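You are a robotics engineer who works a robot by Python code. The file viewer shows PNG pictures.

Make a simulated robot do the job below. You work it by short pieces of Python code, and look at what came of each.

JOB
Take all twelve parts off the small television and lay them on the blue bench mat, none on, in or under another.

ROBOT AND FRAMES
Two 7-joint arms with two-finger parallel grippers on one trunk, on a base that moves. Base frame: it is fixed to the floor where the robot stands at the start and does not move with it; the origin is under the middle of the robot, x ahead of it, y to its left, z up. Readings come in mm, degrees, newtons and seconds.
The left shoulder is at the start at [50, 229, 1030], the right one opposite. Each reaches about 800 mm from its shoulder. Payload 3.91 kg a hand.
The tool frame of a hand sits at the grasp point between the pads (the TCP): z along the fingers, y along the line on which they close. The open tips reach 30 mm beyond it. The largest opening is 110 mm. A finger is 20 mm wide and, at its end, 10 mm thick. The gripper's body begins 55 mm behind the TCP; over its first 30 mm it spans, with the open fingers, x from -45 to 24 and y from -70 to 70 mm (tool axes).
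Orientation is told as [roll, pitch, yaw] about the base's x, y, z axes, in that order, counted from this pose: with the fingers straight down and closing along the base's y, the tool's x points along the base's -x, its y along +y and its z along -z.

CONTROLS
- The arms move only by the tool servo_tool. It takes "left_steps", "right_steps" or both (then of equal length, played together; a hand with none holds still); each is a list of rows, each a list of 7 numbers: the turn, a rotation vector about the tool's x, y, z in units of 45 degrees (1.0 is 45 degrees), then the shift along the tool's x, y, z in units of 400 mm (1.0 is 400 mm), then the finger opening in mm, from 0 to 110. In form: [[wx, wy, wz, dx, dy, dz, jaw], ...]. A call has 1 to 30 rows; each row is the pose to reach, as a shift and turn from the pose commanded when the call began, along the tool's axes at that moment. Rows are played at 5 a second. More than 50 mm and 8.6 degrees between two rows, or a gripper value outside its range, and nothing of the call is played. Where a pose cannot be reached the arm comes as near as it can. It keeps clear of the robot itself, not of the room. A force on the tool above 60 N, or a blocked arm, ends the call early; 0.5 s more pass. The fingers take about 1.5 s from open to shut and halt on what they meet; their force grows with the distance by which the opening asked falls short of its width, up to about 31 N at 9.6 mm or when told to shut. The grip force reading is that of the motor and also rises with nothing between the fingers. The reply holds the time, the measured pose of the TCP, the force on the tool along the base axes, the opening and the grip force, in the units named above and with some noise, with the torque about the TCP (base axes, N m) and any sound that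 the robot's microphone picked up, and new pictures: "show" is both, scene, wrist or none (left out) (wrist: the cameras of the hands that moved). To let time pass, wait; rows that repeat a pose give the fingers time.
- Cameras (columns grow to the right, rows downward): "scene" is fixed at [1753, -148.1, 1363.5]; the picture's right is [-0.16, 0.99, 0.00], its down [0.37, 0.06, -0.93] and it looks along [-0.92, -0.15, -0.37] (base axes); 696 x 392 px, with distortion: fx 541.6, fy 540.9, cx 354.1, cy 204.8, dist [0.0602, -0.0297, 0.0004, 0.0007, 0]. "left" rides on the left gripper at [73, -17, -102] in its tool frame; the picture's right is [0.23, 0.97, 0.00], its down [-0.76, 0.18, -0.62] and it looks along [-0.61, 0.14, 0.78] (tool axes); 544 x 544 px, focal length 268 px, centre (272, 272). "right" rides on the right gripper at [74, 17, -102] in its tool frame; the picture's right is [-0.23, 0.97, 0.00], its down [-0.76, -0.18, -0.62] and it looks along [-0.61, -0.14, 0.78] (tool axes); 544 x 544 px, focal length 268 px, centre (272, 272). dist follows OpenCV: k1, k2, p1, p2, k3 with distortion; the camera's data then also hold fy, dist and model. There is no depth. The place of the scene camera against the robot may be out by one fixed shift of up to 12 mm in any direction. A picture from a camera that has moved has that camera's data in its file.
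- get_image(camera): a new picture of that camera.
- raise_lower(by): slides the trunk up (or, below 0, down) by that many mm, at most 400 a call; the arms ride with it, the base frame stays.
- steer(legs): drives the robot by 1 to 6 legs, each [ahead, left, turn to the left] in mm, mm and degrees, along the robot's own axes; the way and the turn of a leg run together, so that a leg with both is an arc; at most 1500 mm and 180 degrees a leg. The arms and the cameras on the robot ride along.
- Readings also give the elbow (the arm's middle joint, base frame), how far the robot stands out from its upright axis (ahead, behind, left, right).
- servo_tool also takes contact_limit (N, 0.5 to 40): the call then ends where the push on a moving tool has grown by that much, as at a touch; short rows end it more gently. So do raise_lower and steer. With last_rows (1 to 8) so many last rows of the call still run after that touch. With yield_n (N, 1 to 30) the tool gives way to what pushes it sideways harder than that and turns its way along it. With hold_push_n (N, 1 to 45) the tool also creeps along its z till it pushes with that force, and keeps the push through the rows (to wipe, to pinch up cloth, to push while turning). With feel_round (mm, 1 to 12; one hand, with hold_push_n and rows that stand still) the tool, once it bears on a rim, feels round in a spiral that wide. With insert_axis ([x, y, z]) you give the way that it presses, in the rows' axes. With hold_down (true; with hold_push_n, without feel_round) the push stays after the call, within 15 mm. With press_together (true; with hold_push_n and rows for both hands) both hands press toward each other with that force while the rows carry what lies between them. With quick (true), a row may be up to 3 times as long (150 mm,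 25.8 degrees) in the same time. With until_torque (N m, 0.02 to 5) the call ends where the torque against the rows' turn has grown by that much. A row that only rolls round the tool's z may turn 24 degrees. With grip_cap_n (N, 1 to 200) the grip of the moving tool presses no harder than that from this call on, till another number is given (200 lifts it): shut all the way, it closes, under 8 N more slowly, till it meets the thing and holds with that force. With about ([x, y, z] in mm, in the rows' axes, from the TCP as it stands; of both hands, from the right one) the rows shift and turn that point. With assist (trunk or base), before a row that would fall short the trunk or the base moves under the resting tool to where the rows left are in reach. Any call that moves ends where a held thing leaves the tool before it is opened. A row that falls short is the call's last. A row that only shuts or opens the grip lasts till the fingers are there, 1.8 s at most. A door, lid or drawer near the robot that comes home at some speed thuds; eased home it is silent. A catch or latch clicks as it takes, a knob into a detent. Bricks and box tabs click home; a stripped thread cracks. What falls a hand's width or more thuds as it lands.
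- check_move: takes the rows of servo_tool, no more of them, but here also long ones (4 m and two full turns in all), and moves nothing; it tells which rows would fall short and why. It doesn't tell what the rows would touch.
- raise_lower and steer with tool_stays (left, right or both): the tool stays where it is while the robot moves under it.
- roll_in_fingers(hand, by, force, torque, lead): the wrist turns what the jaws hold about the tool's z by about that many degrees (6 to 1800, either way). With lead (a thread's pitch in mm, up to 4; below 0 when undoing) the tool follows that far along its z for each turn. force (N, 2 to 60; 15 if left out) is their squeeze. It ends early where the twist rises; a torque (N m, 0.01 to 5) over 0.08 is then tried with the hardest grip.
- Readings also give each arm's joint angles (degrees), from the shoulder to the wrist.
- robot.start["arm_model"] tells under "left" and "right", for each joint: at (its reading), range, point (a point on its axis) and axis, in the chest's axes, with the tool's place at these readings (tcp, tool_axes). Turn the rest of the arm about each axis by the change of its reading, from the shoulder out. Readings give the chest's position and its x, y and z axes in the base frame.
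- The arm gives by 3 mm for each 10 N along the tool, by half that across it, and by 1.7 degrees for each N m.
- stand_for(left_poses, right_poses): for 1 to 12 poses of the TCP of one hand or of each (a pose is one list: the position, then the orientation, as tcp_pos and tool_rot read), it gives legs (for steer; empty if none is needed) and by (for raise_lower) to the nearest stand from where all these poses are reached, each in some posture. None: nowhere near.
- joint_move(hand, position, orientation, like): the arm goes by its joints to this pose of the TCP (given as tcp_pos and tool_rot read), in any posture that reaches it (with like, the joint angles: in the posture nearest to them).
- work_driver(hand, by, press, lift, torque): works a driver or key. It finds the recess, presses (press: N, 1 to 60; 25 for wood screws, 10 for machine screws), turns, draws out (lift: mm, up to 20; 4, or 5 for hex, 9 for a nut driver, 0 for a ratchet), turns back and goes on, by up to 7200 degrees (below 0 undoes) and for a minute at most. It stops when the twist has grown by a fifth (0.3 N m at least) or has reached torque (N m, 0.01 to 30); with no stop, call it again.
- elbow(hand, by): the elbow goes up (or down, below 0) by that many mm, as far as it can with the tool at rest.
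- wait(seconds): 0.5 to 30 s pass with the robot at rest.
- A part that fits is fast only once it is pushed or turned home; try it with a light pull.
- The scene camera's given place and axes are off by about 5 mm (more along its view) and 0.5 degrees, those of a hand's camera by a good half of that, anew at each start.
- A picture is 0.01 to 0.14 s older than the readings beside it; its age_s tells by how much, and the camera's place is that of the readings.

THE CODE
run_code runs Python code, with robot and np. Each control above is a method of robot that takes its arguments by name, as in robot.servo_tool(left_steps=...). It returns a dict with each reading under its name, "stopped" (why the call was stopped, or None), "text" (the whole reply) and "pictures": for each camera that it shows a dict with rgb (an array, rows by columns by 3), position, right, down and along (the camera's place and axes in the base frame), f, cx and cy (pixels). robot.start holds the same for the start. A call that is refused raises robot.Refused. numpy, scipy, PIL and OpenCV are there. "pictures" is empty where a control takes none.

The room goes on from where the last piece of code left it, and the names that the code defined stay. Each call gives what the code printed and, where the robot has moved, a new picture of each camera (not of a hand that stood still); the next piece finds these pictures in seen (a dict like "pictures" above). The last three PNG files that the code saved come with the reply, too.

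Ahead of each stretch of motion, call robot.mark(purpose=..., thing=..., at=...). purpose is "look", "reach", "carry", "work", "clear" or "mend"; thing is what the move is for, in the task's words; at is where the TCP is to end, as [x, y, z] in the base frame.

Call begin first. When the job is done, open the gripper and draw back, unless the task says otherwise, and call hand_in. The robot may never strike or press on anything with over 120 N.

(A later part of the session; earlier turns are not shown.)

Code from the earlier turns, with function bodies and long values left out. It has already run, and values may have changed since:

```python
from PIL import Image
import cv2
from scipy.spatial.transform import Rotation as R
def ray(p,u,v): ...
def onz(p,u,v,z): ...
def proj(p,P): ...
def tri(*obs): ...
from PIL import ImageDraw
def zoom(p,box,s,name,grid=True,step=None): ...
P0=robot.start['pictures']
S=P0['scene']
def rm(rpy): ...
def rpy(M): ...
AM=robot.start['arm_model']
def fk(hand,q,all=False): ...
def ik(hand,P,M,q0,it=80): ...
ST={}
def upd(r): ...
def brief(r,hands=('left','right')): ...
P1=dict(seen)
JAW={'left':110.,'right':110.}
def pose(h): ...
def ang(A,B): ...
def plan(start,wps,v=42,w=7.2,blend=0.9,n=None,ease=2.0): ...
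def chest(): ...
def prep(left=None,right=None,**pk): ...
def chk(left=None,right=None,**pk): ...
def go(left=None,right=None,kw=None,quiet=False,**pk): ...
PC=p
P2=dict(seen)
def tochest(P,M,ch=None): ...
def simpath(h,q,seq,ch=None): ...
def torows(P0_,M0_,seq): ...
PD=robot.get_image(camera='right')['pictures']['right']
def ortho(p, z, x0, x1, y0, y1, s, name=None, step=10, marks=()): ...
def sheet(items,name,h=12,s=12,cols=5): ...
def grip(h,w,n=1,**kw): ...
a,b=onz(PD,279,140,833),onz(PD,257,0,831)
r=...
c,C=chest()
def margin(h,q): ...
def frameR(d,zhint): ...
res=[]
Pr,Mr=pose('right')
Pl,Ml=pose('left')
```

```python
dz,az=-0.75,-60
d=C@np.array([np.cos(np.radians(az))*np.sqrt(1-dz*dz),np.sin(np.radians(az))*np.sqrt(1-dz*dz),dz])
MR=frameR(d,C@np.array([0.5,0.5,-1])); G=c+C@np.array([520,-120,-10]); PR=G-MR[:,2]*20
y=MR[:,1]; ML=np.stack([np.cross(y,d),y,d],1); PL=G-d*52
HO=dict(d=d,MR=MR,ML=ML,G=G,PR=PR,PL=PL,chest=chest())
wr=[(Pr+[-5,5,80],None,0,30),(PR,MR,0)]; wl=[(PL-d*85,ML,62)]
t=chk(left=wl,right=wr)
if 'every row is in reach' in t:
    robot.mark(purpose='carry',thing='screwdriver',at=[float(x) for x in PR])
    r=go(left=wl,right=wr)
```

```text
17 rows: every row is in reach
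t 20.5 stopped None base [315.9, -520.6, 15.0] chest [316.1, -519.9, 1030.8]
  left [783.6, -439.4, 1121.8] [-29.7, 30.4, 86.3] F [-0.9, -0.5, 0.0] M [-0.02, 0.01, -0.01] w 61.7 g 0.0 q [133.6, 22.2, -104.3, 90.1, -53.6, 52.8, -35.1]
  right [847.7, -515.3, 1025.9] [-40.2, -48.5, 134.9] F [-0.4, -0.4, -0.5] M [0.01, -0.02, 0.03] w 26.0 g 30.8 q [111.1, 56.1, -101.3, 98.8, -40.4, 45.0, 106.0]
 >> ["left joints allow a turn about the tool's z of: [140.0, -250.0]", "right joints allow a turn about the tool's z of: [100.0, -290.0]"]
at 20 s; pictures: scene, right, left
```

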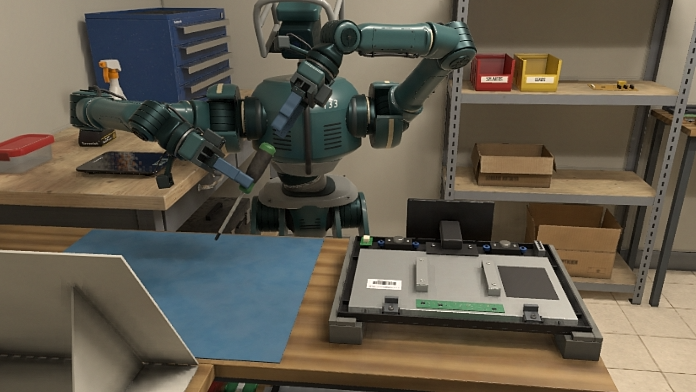

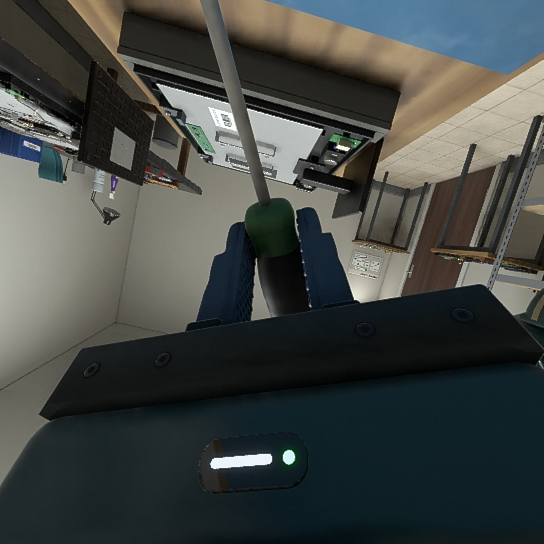

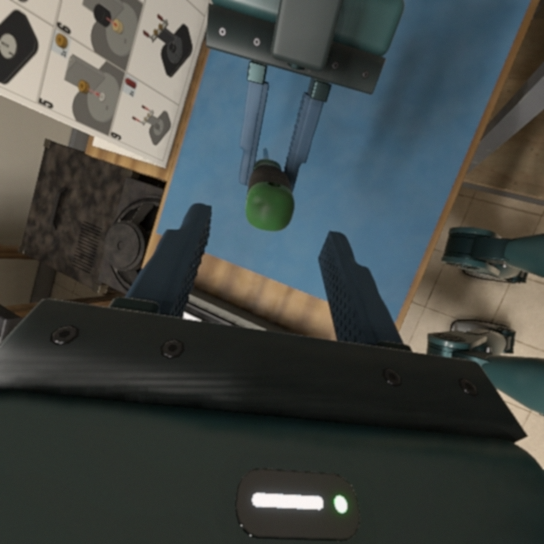

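```python
def snap(*cams):
    return {k:robot.get_image(camera=k)['pictures'][k] for k in cams}
P3=snap('scene','left','right')
zoom(P3['scene'],(190,80,340,250),7,'z1.png')
zoom(P3['left'],(220,120,320,250),9,'z2.png')
zoom(P3['right'],(180,0,340,270),4,'z3.png')
Pr,Mr=pose('right'); Pl,Ml=pose('left')
for s in (-84,0,20,123):
    X=Pr+Mr@np.array([s,0,20]); print(s,X.round(1),proj(P3['scene'],X).round(1),proj(P3['left'],X).round(1),proj(P3['right'],X).round(1))
```

```text
-84 [ 809.5 -458.7 1078.7] [272.  149.7] [270.6 218.7] [297.2 335.8]
0 [ 848.8 -498.1 1015.8] [247.2 187.1] [270.9 174.4] [270.7 238.8]
20 [ 858.1 -507.5 1000.8] [241.2 196.1] [270.9 167.3] [261.3 204.5]
123 [ 906.3 -555.8  923.7] [209.9 242.9] [271.1 141. ] [ 160.1 -166.2]
at 20 s; pictures: z1.png, z2.png, z3.png
```

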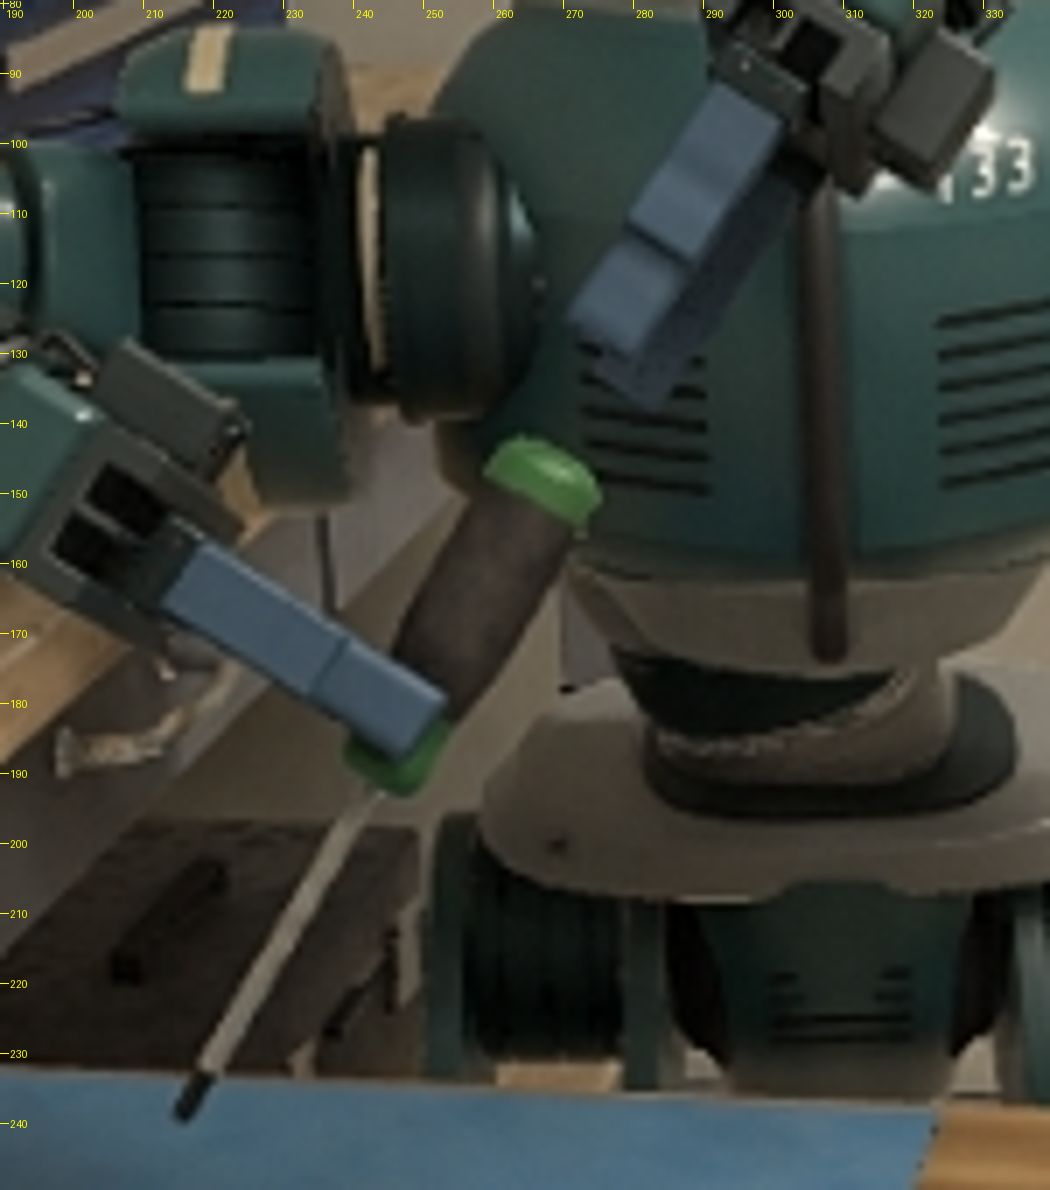

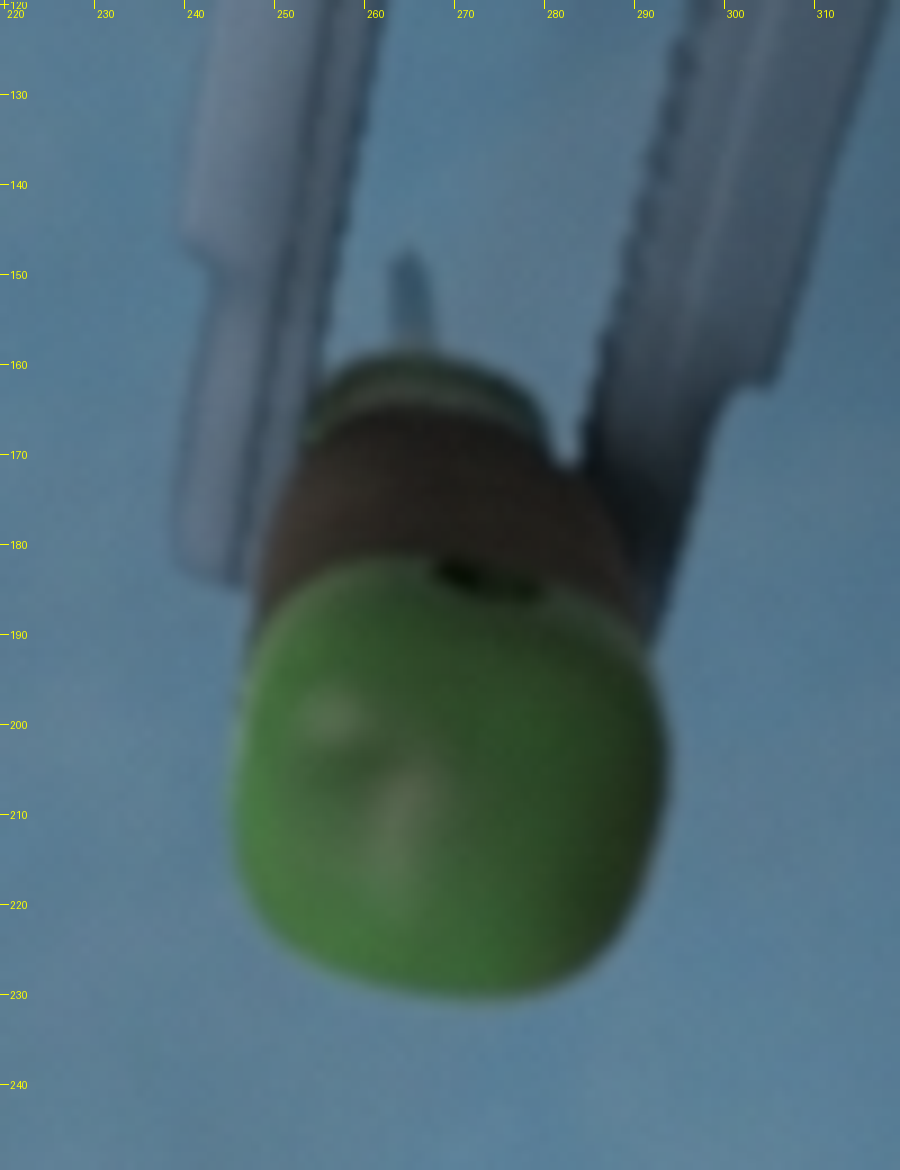

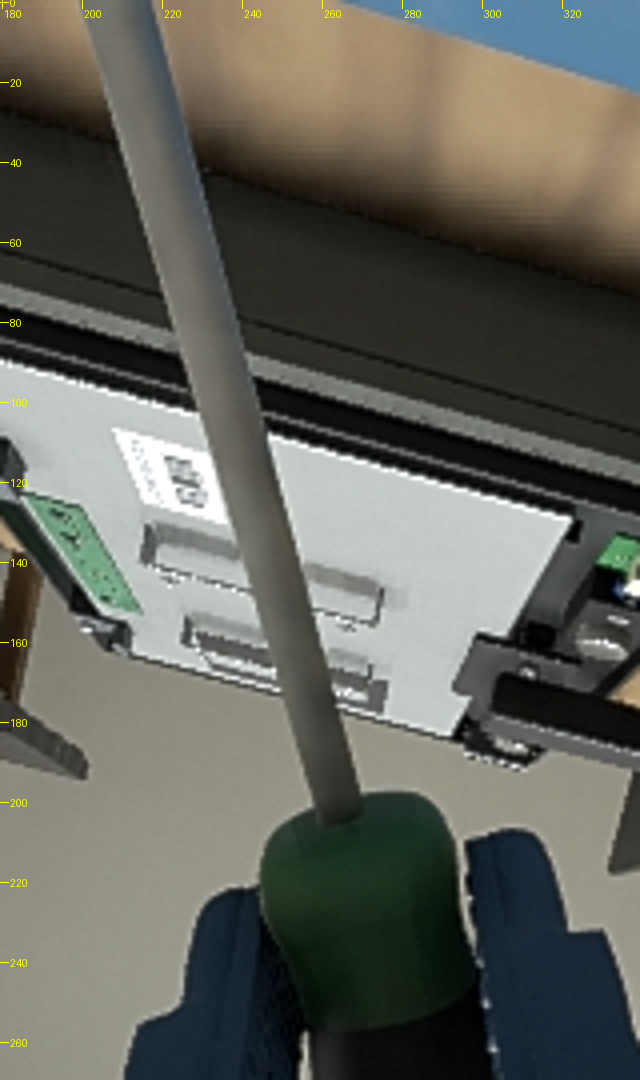

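```python
def fingerlines(P,M,w):
    L=[]
    for s in (1,-1):
        y0,y1=s*w/2,s*(w/2+10)
        for seg in [((10,y0,-50),(10,y0,30)),((-10,y0,-50),(-10,y0,30)),((10,y0,30),(-10,y0,30)),((10,y1,30),(-10,y1,30)),((10,y0,30),(10,y1,30)),((-10,y0,30),(-10,y1,30)),((10,y1,30),(10,y1,10)),((-10,y1,30),(-10,y1,10))]:
            L.append([P+M@np.array(q,float) for q in seg])
    return L
def overlay(p,box,s,lines,name=None,pts=(),gain=1.0):
    a=np.clip(p['rgb'].astype(float)*gain,0,255).astype(np.uint8)
    im=Image.fromarray(a).crop(box).resize((int((box[2]-box[0])*s),int((box[3]-box[1])*s)),Image.BICUBIC); d=ImageDraw.Draw(im)
    f=lambda X:tuple((proj(p,X)+0.5-box[:2])*s)
    for a,b in lines: d.line([f(a),f(b)],fill=(255,0,0))
    for X in pts:
        u,v=f(X); d.line([(u-7,v),(u+7,v)],fill=(255,0,255)); d.line([(u,v-7),(u,v+7)],fill=(255,0,255))
    step=10 if s>=6 else 20
    for u in range(-(-box[0]//step)*step,box[2],step):
        x=(u+0.5-box[0])*s; d.line([(x,0),(x,8)],fill=(255,255,0)); d.text((x+2,8),str(u),fill=(255,255,0))
    for v in range(-(-box[1]//step)*step,box[3],step):
        y=(v+0.5-box[1])*s; d.line([(0,y),(8,y)],fill=(255,255,0)); d.text((10,y-5),str(v),fill=(255,255,0))
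    if name: im.save(name)
    return im
LL=fingerlines(Pl,Ml,ST['left_grip_width'])+fingerlines(Pr,Mr,ST['right_grip_width'])
overlay(P3['left'],(160,100,380,320),6,LL,'z1.png',gain=1.6)
overlay(P3['scene'],(200,80,320,200),9,LL,'z2.png',gain=1.3)
overlay(PD,(160,180,400,320),6,fingerlines(np.array([916.0,-973.8,963.5]),rm([0.1,-0.1,-174.8]),64),'z3.png',gain=1.4);
```

```text
at 20 s; pictures: z1.png, z2.png, z3.png
```

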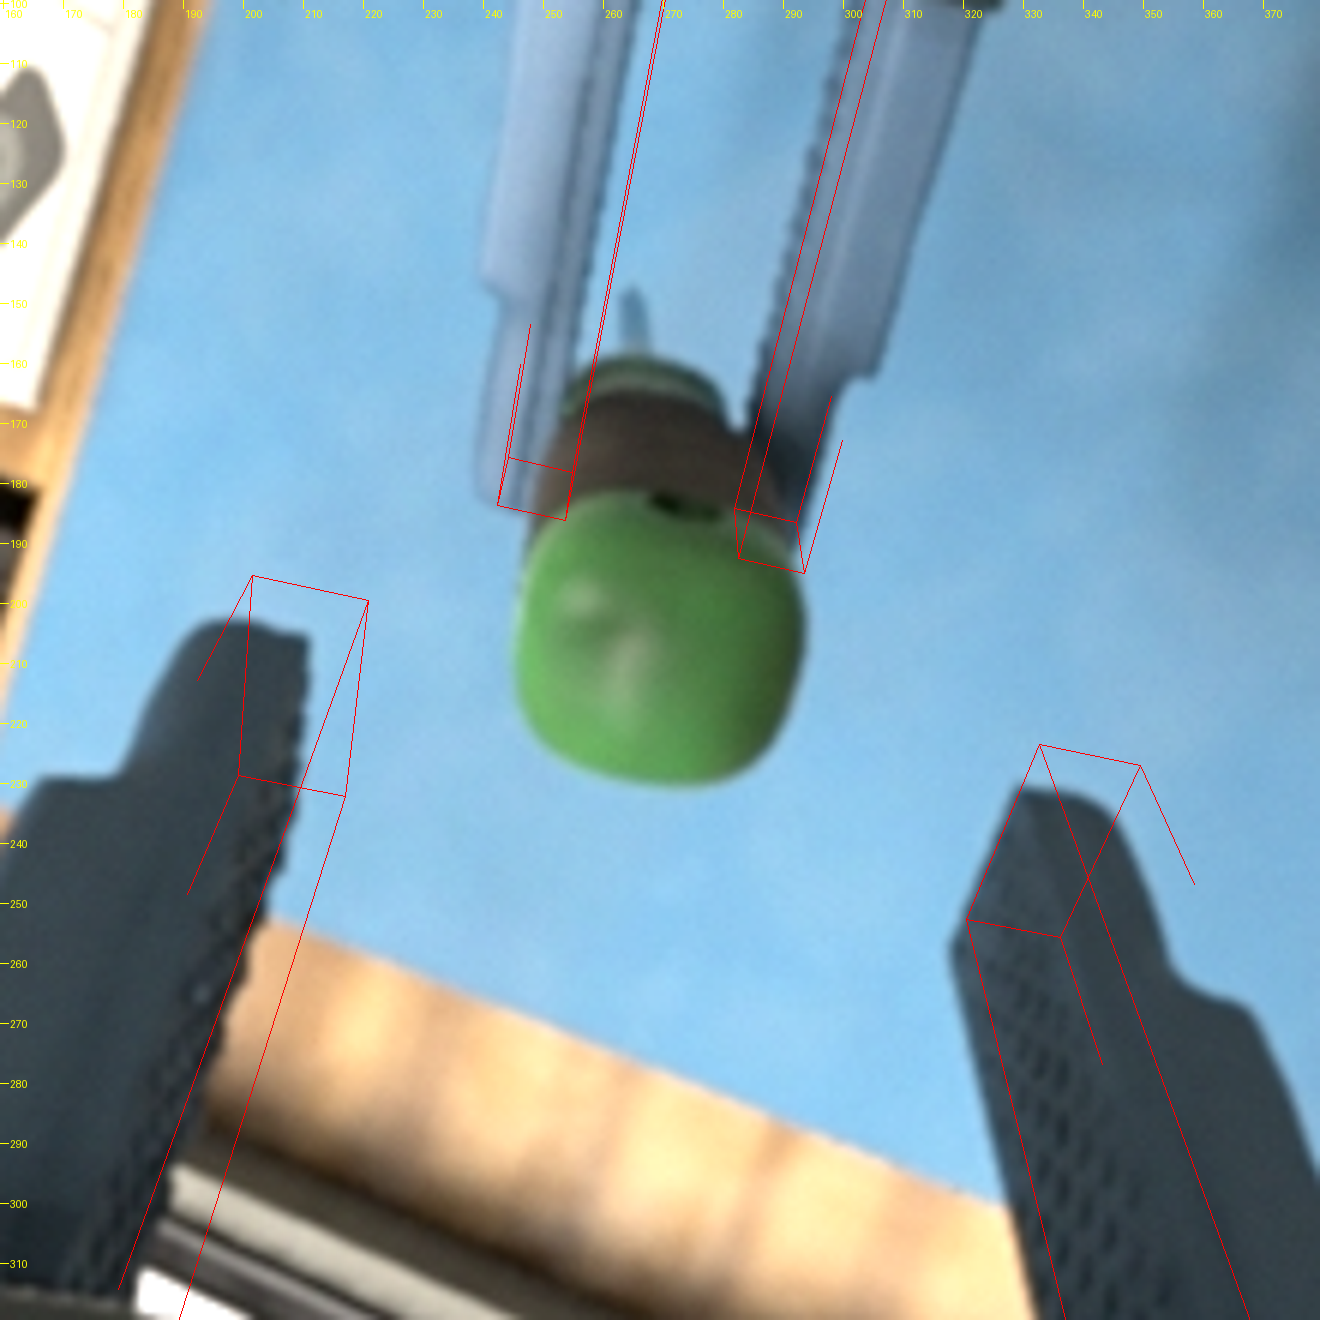

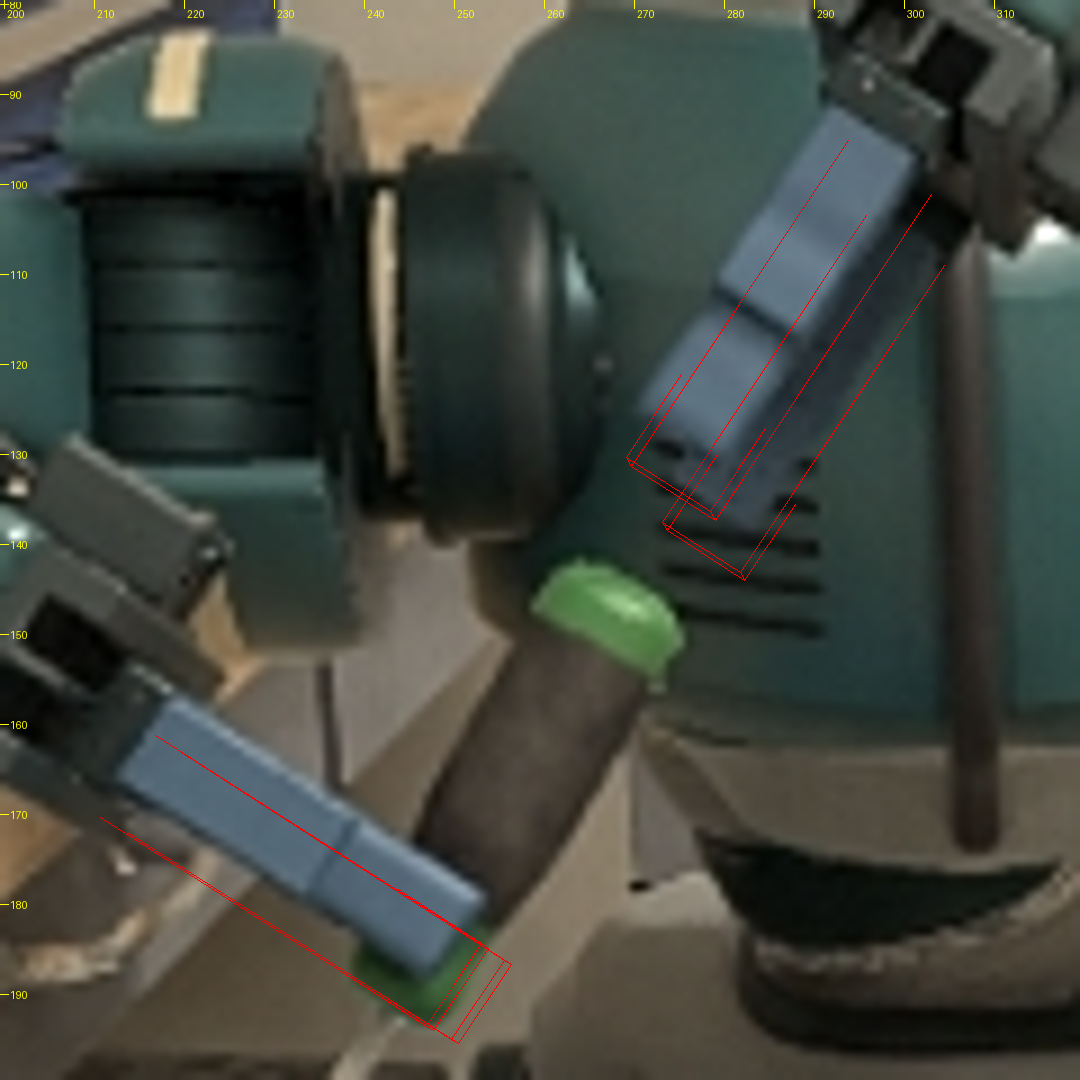

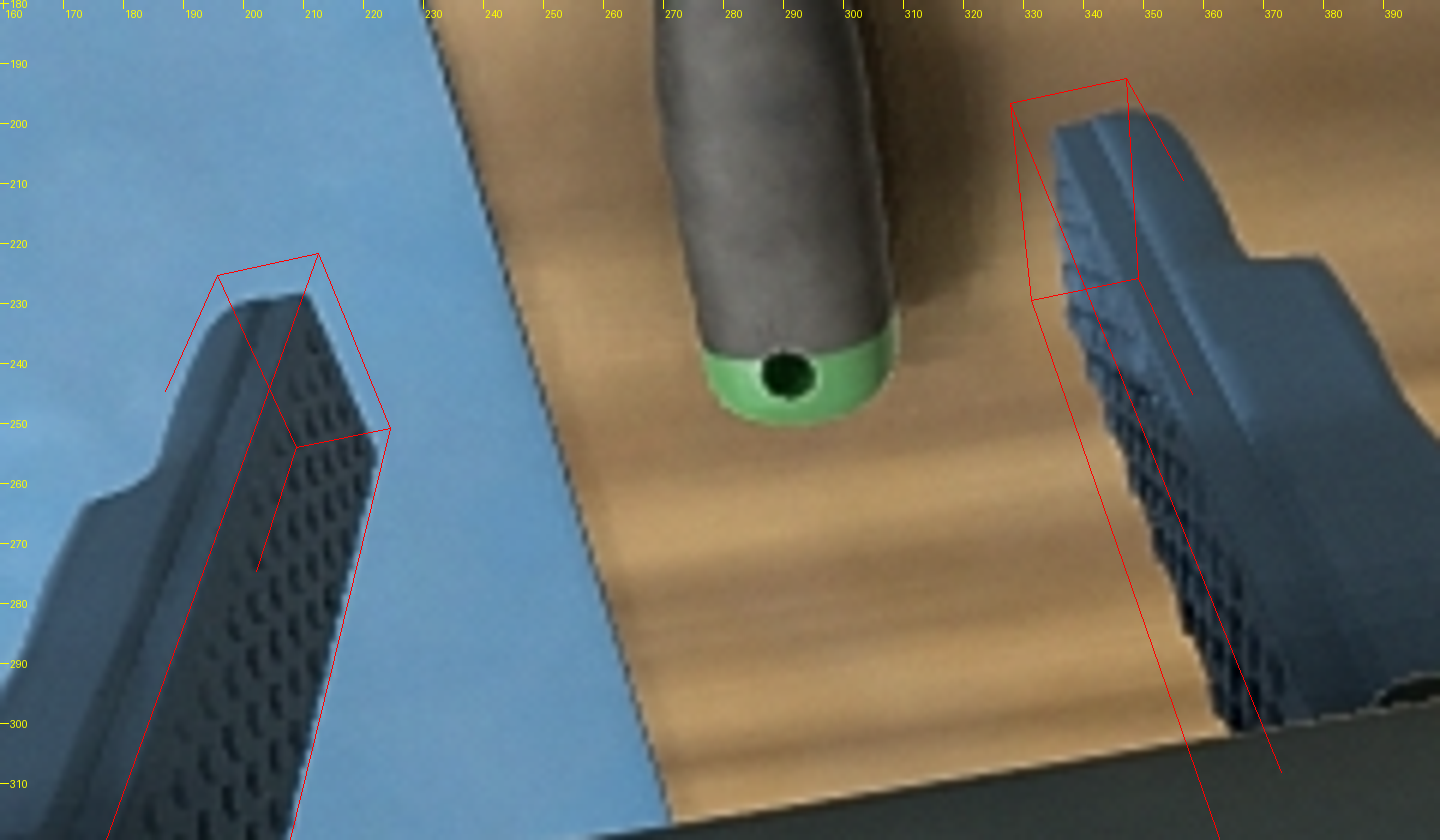

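```python
def bright(p,g):
    q=dict(p); q['rgb']=np.clip(p['rgb'].astype(float)*g,0,255).astype(np.uint8); return q
L0,L1,L2,L3=P0['left'],P1['left'],P2['left'],P3['left']; R0_,R1=P0['right'],P1['right']
sheet([(bright(L1,1.5),161.5,196),(bright(L1,1.5),162.5,228.5),(bright(L1,1.2),371,239),(bright(L1,1.2),356,265),(bright(L3,1.5),210.7,205.5),(bright(L3,1.5),209.5,236),(bright(L3,1.5),329.3,230.3),(bright(L3,1.5),317.5,256.5),
       (bright(PC,1.5),175.5,236),(bright(PC,1.5),190.5,261.5),(bright(P2['right'],1.5),376,193),(bright(PC,1.5),376,224),(bright(PD,1.5),210.7,228.3),(bright(PD,1.5),222.2,255),(bright(PD,1.5),335,201),(bright(PD,1.5),337.3,231)],'z1.png',h=10,s=14,cols=4)
zoom(L2,(170,70,520,370),4,'z2.png')
```

```text
at 20 s; pictures: z1.png, z2.png
```

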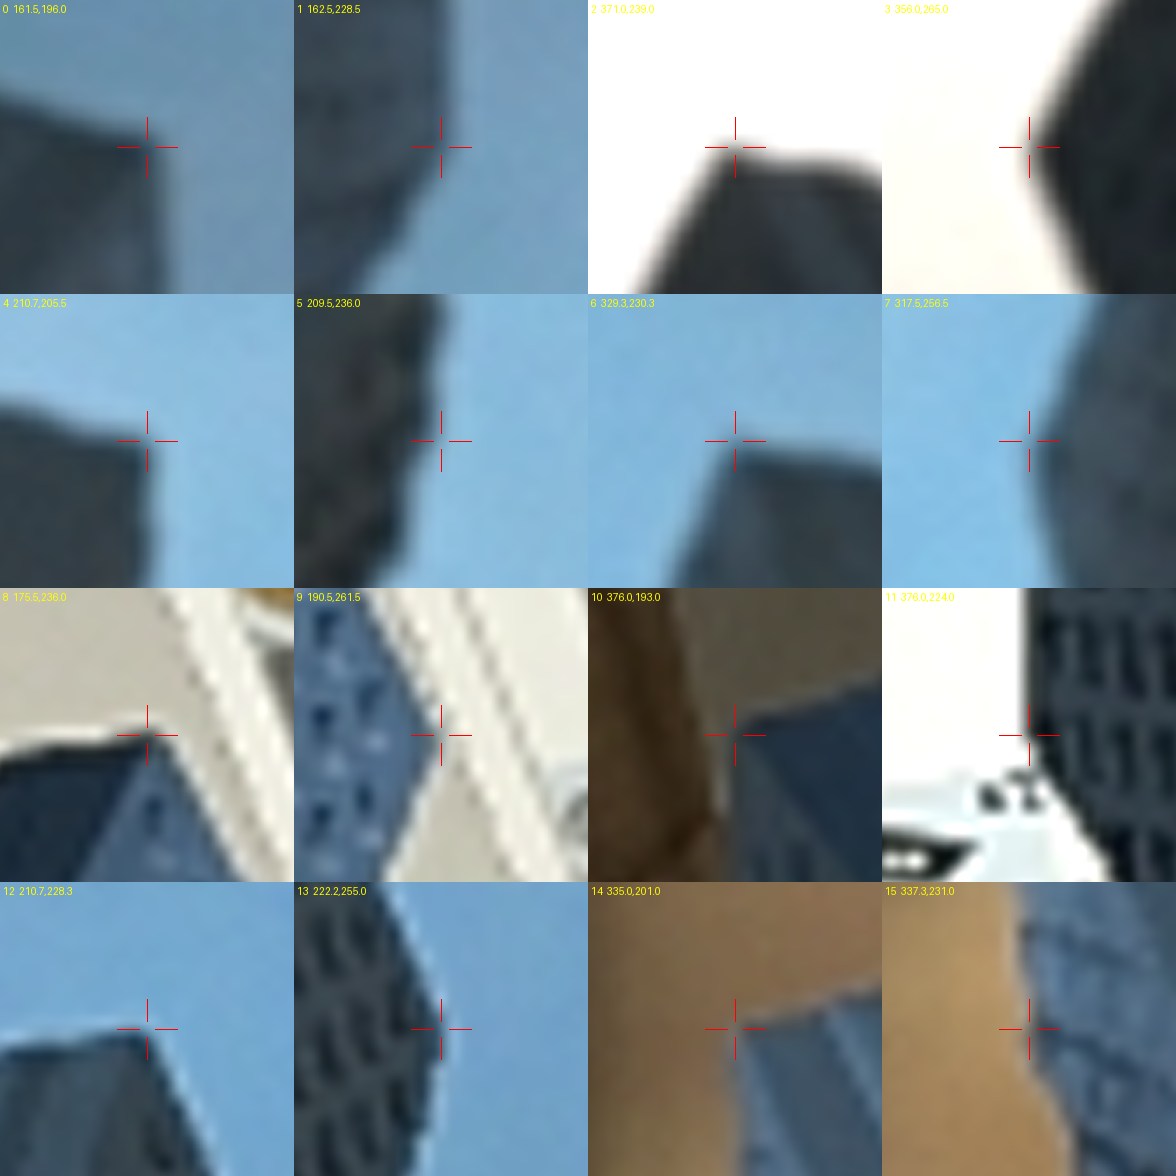

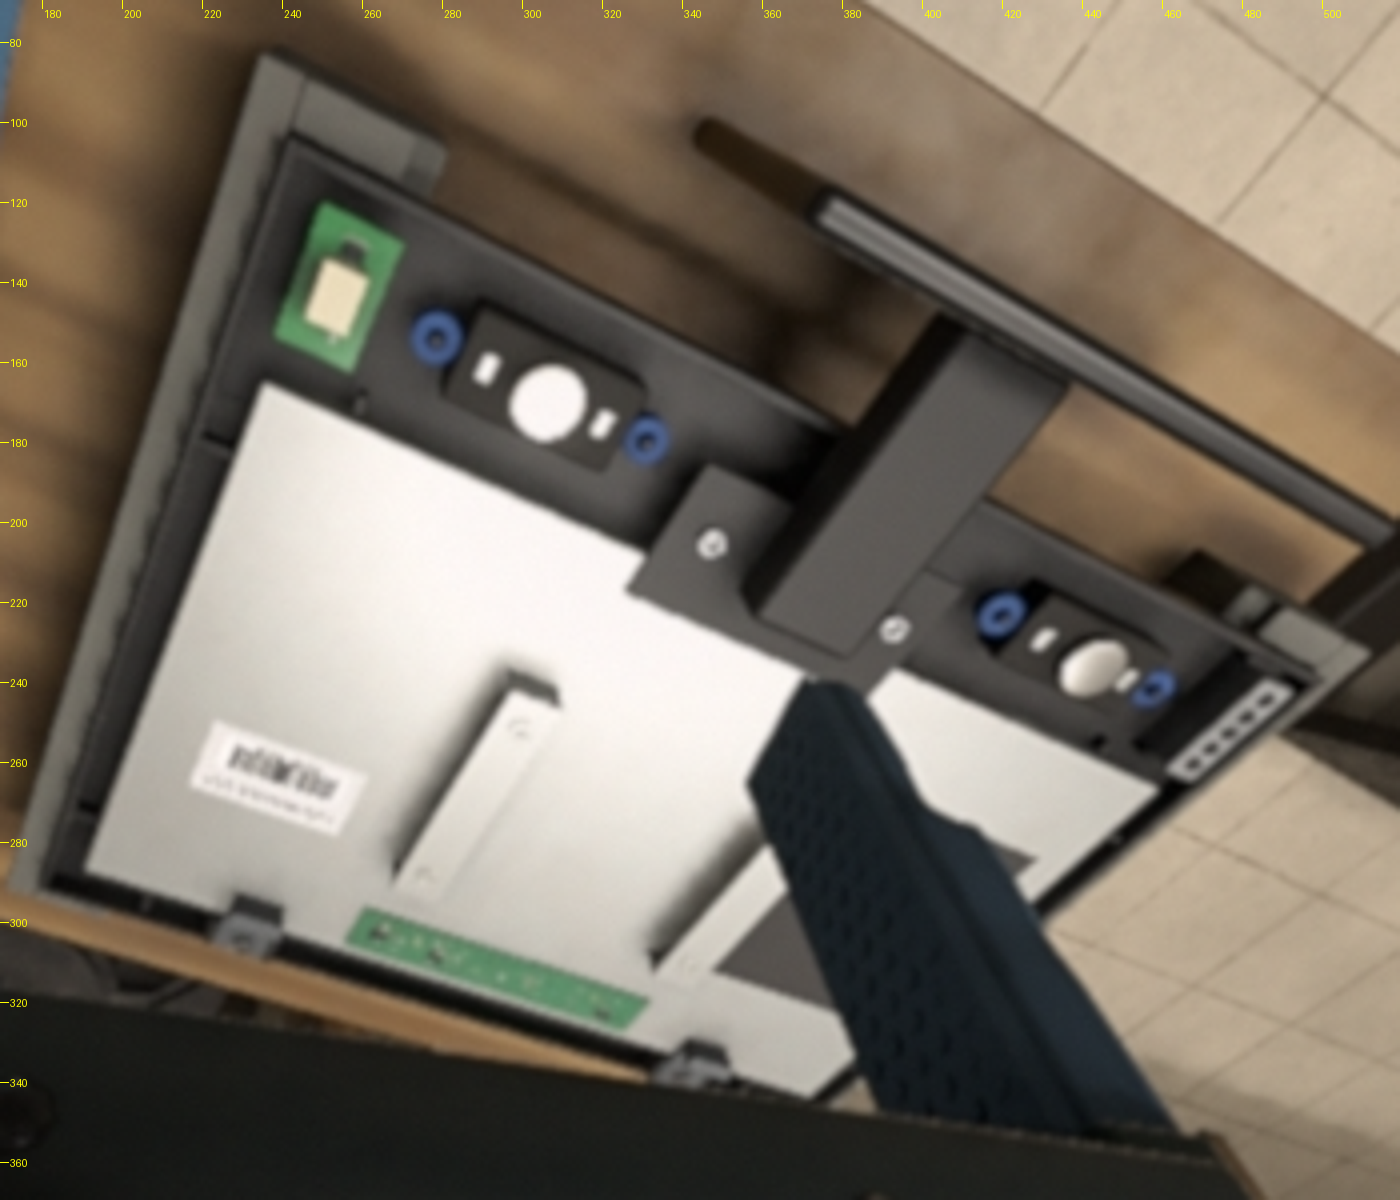

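```python
from scipy.optimize import least_squares
def camM(p): return np.stack([p['right'],p['down'],p['along']],1)
def ortho_(M): U,_,V=np.linalg.svd(M); return U@V
# nominal mounts from readings
MNT={}
for h,prs in (('left',[(P0['left'],robot.start),(P3['left'],ST)]),('right',[(P0['right'],robot.start),(P3['right'],ST)])):
    ts=[];Ms=[]
    for p,st in prs:
        P=np.array(st[h+'_tcp_pos']);M=rm(st[h+'_tool_rot']); ts.append(M.T@(p['position']-P)); Ms.append(M.T@camM(p))
    print(h,np.round(ts,1),np.round(Ms,3).tolist())
    MNT[h]=(np.mean(ts,0),ortho_(np.mean(Ms,0)))
IM={'L0':('left',L0),'L1':('left',L1),'L2':('left',L2),'L3':('left',L3),'R0':('right',R0_),'R1':('right',R1),'RC':('right',PC),'RD':('right',PD),'R2':('right',P2['right']),'R3':('right',P3['right']),'S':('scene',S)}
OBS={}
def addobs(im,**k):
    for n,uv in k.items(): OBS.setdefault(n,{})[im]=uv
addobs('L0',g4=(174,293),g3=(129,287.5),g2=(37,278),pNL=(199,308))
addobs('L1',g1=(287.3,118.7),g2=(351,131.2),g3=(468,154.8),g4=(523,165.3),sR=(375.7,155),sL=(435.3,166.5),pNR=(245.7,143.8),pFR=(230.8,283.8),pNL=(530.7,196.5),la=(253.5,238),lb=(296,244),lc=(291,262),ld=(251,256),da=(438.5,216.5),db=(495,226.5),dc=(448.5,285),ta=(302.5,279.5),tb=(299.5,290),mFL=(180.5,295))
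addobs('L2',g1=(278.5,154),g2=(331,179.3),g3=(419.7,223),g4=(457.7,241.5),sR=(347.5,205.5),sL=(393,226.7),pNR=(235.5,164.7),pFR=(190.5,286.5),pNL=(459,267),la=(222.5,249),lb=(261.5,263),lc=(254.5,278.5),ld=(217,265.5),db=(428.5,284),dd=(348,312.5),ta=(261,296),tb=(256,305),tc=(332,319.5),td=(326,327))
addobs('S',g1=(380.7,241.3),g2=(415.3,243),g3=(486,246),g4=(522.5,247.7),sR=(433,244.5),sL=(469.7,246),pNR=(359.8,248.3),pFR=(348,306.3),pNL=(547,256.7),pFL=(577.5,317.8),la=(367.2,278.3),lb=(401.5,279.7),lc=(400.7,289.5),ld=(366,287.7),da=(496.8,265.2),db=(544.3,267.5),dc=(558.7,299.5),dd=(505.8,296.3),ta=(415.7,298.7),tb=(415.7,307.3),tc=(502.3,303.7),td=(504.5,312.2),mNL=(323.5,238.5),mNR=(92,228.5),mFL=(279.3,361.7))
addobs('R3',pNR=(322.5,128.5),pNL=(292,184))
addobs('R0',mNL=(230,307)); addobs('R1',mNL=(444,99),mNR=(86.5,212),hole=(113,293.5)); addobs('RD',hole=(291,242.2))
FING=[('left',110,-1,1,(162.2,195.3)),('left',110,-1,-1,(163,228.5)),('left',110,1,1,(369.8,238.8)),('left',110,1,-1,(356,265.3)),('left',62,-1,1,(211.2,205.5)),('left',62,1,1,(328.8,230.5)),('left',62,1,-1,(317.5,257)),
('right',110,-1,1,(176.3,235.5)),('right',110,-1,-1,(190.5,261.8)),('right',110,1,1,(375.7,192.3)),('right',110,1,-1,(376,224)),('right',64,-1,1,(210.5,228.3)),('right',64,-1,-1,(222.4,255)),('right',64,1,1,(334.8,200.8)),('right',64,1,-1,(337.3,231))]
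def corr(p,x):
    q=dict(p); M=camM(p); q['position']=p['position']+M@x[:3]; M2=M@R.from_rotvec(np.radians(x[3:6])).as_matrix()
    q['right'],q['down'],q['along']=M2[:,0],M2[:,1],M2[:,2]; return q
def toolcam(h): 
    t,M=MNT[h]; return dict(position=t,right=M[:,0],down=M[:,1],along=M[:,2],f=268.1,cx=272.,cy=272.)
CAL={k:np.zeros(6) for k in('left','right','scene')}; PTS={}; NU={}
def BA(verbose=True):
    names=[n for n in OBS if len(OBS[n])>1]; ims=[i for i in IM if IM[i][0]!='scene']
    X0=[tri(*[(corr(IM[i][1],CAL[IM[i][0]]),*uv) for i,uv in OBS[n].items()])[0] for n in names]
    x0=np.r_[CAL['left'],CAL['right'],CAL['scene'],[28,9,1],np.zeros(6*len(ims)),np.ravel(X0)]
    def f(x,show=False):
        cal=dict(left=x[:6],right=x[6:12],scene=x[12:18]); fz,fx,fg=x[18:21]; nu=dict(zip(ims,x[21:21+6*len(ims)].reshape(-1,6))); X=x[21+6*len(ims):].reshape(-1,3)
        cams={i:corr(p,cal[h]+(nu[i] if i in nu else 0)) for i,(h,p) in IM.items()}; res=[]
        for i in IM:
            idx=[k for k,n in enumerate(names) if i in OBS[n]]
            if not idx: continue
            e=np.atleast_2d(proj(cams[i],X[idx]))-np.array([OBS[names[k]][i] for k in idx]); res.append(e.ravel()/0.5)
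            if show:
                print(i,'rms',np.sqrt((e**2).mean()).round(2),[(names[k],ee.round(1)) for k,ee in zip(idx,e) if np.abs(ee).max()>1.2],end='; ')
        for h,w,s,sx,uv in FING:
            e=proj(corr(toolcam(h),cal[h]),[sx*fx,s*(w/2+fg),fz])-uv; res.append(e/0.5)
            if show and np.abs(e).max()>1: print(h,w,s,sx,e.round(1))
        res+= [x[:12]/np.tile([2.5,2.5,2.5,.3,.3,.3],2),x[12:18]/[9,9,12,.5,.5,.5],(x[18:21]-[29,9.5,0])/[2,1,2],x[21:21+6*len(ims)]/np.tile([.4,.4,.4,.08,.08,.08],len(ims))]
        return np.concatenate(res)
    s=least_squares(f,x0,loss='soft_l1',f_scale=2); x=s.x
    CAL.update(left=x[:6],right=x[6:12],scene=x[12:18]); PTS.update(zip(names,x[21+6*len(ims):].reshape(-1,3))); NU.update(zip(ims,x[21:21+6*len(ims)].reshape(-1,6)))
    if verbose: f(x,True); print(); print({k:v.round(2) for k,v in CAL.items()},'finger',x[18:21].round(2)); print({k:v.round(1).tolist() for k,v in PTS.items()})
BA()
```

```text
left [[  74.4  -16.5 -102.1]
 [  72.1  -17.8 -102.6]] [[[0.226, -0.763, -0.606], [0.974, 0.177, 0.14], [0.0, -0.622, 0.783]], [[0.225, -0.762, -0.608], [0.974, 0.177, 0.14], [0.001, -0.623, 0.782]]]
right [[  74.4   16.  -102.8]
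 [  73.4   17.4 -102.7]] [[[-0.226, -0.761, -0.609], [0.974, -0.178, -0.139], [-0.003, -0.624, 0.781]], [[-0.226, -0.761, -0.609], [0.974, -0.178, -0.139], [-0.002, -0.624, 0.781]]]
L0 rms 0.67 [('g2', array([-0.5, -1.6]))]; L1 rms 0.14 []; L2 rms 0.32 [('dd', array([-1.2, -0.5]))]; R0 rms 0.11 []; R1 rms 0.15 []; RD rms 0.1 []; R3 rms 0.27 []; S rms 0.29 []; left 62 -1 1 [-1.2 -0. ]
right 110 -1 -1 [-1.2 -0.1]
right 110 1 1 [ 1.1 -0.6]
right 64 -1 1 [ 2.3 -0.6]
right 64 -1 -1 [ 1.8 -0.4]
right 64 1 1 [-2.3  0.7]
right 64 1 -1 [-1.8  1. ]

{'left': array([ 2.64, -2.41,  0.1 , -0.31, -0.03,  0.09]), 'right': array([-1.84, -0.13, -3.13, -0.35,  0.09,  0.41]), 'scene': array([-4.24,  3.08,  1.28, -0.3 ,  0.19,  0.19])} finger [29.33  9.6   1.85]
{'g4': [749.1, 23.3, 872.7], 'g3': [753.4, -46.9, 873.0], 'g2': [761.6, -185.5, 872.2], 'pNL': [778.9, 64.9, 871.2], 'g1': [765.5, -255.8, 872.8], 'sR': [776.7, -150.9, 879.2], 'sL': [772.4, -79.3, 879.7], 'pNR': [800.4, -294.2, 870.3], 'pFR': [1010.0, -282.5, 871.8], 'la': [917.3, -263.5, 872.6], 'lb': [913.2, -202.9, 872.8], 'lc': [945.6, -200.6, 872.7], 'ld': [948.9, -260.8, 872.4], 'da': [829.7, -31.8, 872.0], 'db': [825.6, 52.1, 871.7], 'dc': [933.4, 58.1, 871.5], 'ta': [973.5, -174.3, 874.1], 'tb': [997.2, -172.3, 873.0], 'mFL': [1103.7, -372.2, 824.5], 'dd': [938.0, -24.6, 873.2], 'tc': [965.9, -35.2, 873.8], 'td': [988.4, -33.2, 873.0], 'mNL': [667.1, -395.1, 822.0], 'mNR': [697.3, -944.6, 822.3], 'hole': [849.7, -982.1, 851.5]}
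at 20 s; pictures: none, as the robot has not moved
```

```python
FING=[f for f in FING if f[1]!=64]
BA()
def cc(p,h): return corr(p,CAL[h])
S3,L3c,R3c=cc(P3['scene'],'scene'),cc(P3['left'],'left'),cc(P3['right'],'right')
def onplane(p,u,v,P,n):
    o,d=ray(p,u,v); return o+d*((P-o)@n)/(d@n)
inR=lambda X:(Mr.T@(np.array(X)-Pr)).round(1)
print('scene on plane: butt',inR(onplane(S3,267.5,144.5,Pr,Mr[:,1])),'neck',inR(onplane(S3,243.3,192.3,Pr,Mr[:,1])),'tip',inR(onplane(S3,215.5,239.3,Pr,Mr[:,1])))
X,e=tri((S3,215.5,239.3),(L3c,265,147.3)); print('tip',inR(X),e)
X,e=tri((S3,266,148),(L3c,269.5,205.5)); print('butt centre',inR(X),e)
X,e=tri((S3,243.3,192.3),(R3c,264.3,203)); print('shaft root',inR(X),e)
overlay(S3,(200,80,320,250),7,LL,'z1.png',gain=1.3)
overlay(L3c,(160,100,380,320),5,LL,'z2.png',gain=1.6);
```

```text
L0 rms 0.63 [('g2', array([-0.5, -1.5]))]; L1 rms 0.14 []; L2 rms 0.32 []; R0 rms 0.13 []; R1 rms 0.12 []; RD rms 0.09 []; R3 rms 0.15 []; S rms 0.26 []; 
{'left': array([ 2.71, -1.86,  3.02, -0.3 , -0.11,  0.09]), 'right': array([-1.55,  1.24, -1.67, -0.1 , -0.01,  0.26]), 'scene': array([-3.08,  4.85,  1.82, -0.28,  0.15,  0.36])} finger [27.45  9.38  0.32]
{'g4': [751.3, 23.1, 871.2], 'g3': [755.5, -47.1, 871.6], 'g2': [763.6, -185.4, 871.3], 'pNL': [781.2, 64.6, 869.6], 'g1': [767.4, -255.5, 872.1], 'sR': [778.6, -150.9, 878.2], 'sL': [774.5, -79.4, 878.4], 'pNR': [801.8, -293.8, 870.2], 'pFR': [1011.1, -282.3, 871.0], 'la': [918.6, -263.3, 871.8], 'lb': [914.7, -202.8, 871.8], 'lc': [947.0, -200.5, 871.7], 'ld': [950.2, -260.6, 871.6], 'da': [831.6, -32.0, 870.6], 'db': [827.7, 51.7, 870.1], 'dc': [935.3, 57.7, 869.9], 'ta': [974.8, -174.3, 873.1], 'tb': [998.4, -172.4, 872.0], 'mFL': [1104.4, -372.0, 823.8], 'dd': [939.7, -24.9, 871.8], 'tc': [967.5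, -35.5, 872.5], 'td': [990.0, -33.4, 871.7], 'mNL': [666.9, -395.6, 820.5], 'mNR': [697.2, -944.5, 822.9], 'hole': [849.4, -981.7, 851.4]}
scene on plane: butt [-80.2  -0.   13.2] neck [19.1 -0.  24.2] tip [118.9   0.   28.9]
tip [118.6  -3.2  29.1] [0.3, 0.3]
butt centre [-73.4   0.6  14.8] [0.5, 0.5]
shaft root [18.5 -0.5 24. ] [0.6, 0.6]
at 20 s; pictures: z1.png, z2.png
```

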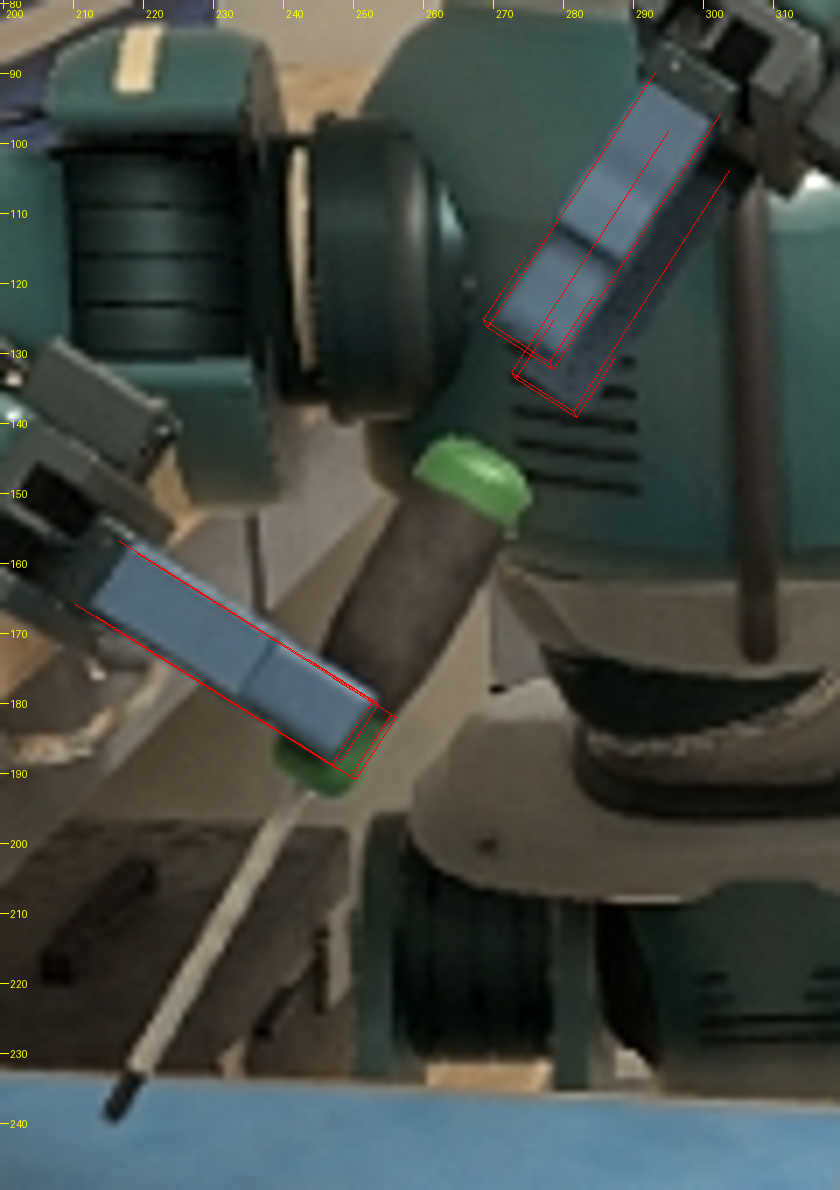

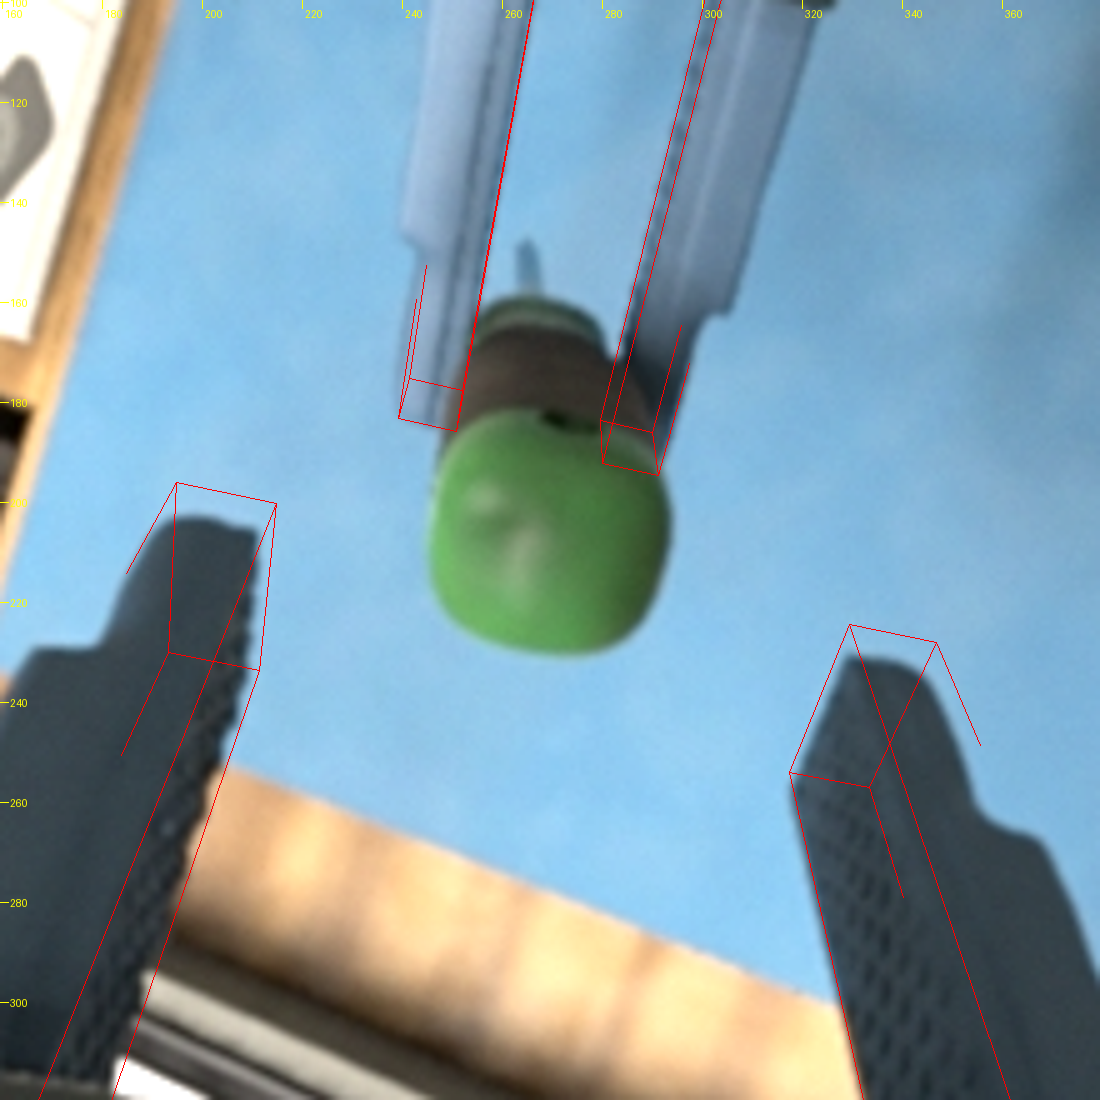

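```python
Bt=Pr+Mr@np.array([-80,0.8,14]); Tp=Pr+Mr@np.array([118.6,-2.5,29.5]); d2=(Tp-Bt)/np.linalg.norm(Tp-Bt)
y=Mr[:,1]-d2*(Mr[:,1]@d2); y/=np.linalg.norm(y); ML2=np.stack([np.cross(y,d2),y,d2],1); PL2=Bt+d2*30
wl=[(PL2-d2*55,ML2,54,25),(PL2,ML2,48,22)]
t=chk(left=wl)
if 'every row is in reach' in t:
    robot.mark(purpose='reach',thing='screwdriver',at=[float(x) for x in PL2])
    r=go(left=wl); print(np.array(r['left_tcp_pos'])-PL2, r['right_contact_force'])
    if not r['stopped'] and np.linalg.norm(r['left_contact_force'])<4 and np.linalg.norm(np.array(r['left_tcp_pos'])-PL2)<3.5:
        r=grip('left',0); brief(r,('right',))
```

```text
6 rows: every row is in reach
t 22.1 stopped None base [315.9, -520.6, 15.0] chest [316.2, -519.8, 1030.8]
  left [824.6, -476.1, 1053.7] [-29.4, 26.6, 89.1] F [1.2, -0.2, 0.3] M [0.02, -0.03, 0.04] w 48.3 g 0.0 q [129.7, 11.3, -110.8, 85.6, -59.2, 45.8, -30.1]
 >> ["left joints allow a turn about the tool's z of: [150.0, -250.0]"]
[-0.27430028  1.68646118 -1.32261955] [0.1, -0.1, -1.3]
t 22.8 stopped None base [315.9, -520.6, 15.0] chest [316.2, -519.8, 1030.8]
  left [824.6, -476.1, 1053.5] [-29.3, 26.6, 89.1] F [-1.4, 0.8, 1.0] M [-0.03, 0.01, -0.03] w 31.4 g 30.7 q [129.7, 11.3, -110.8, 85.6, -59.2, 45.9, -30.2]
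 >> ["left joints allow a turn about the tool's z of: [150.0, -250.0]"]
t 22.8 stopped None base [315.9, -520.6, 15.0] chest [316.2, -519.8, 1030.8]
  right [848.0, -515.3, 1025.7] [-40.1, -48.5, 135.0] F [1.8, 1.1, -1.4] M [-0.02, 0.02, -0.06] w 26.0 g 30.7 q [111.1, 56.1, -101.3, 98.8, -40.5, 44.9, 106.0]
at 23 s; pictures: scene, left
```

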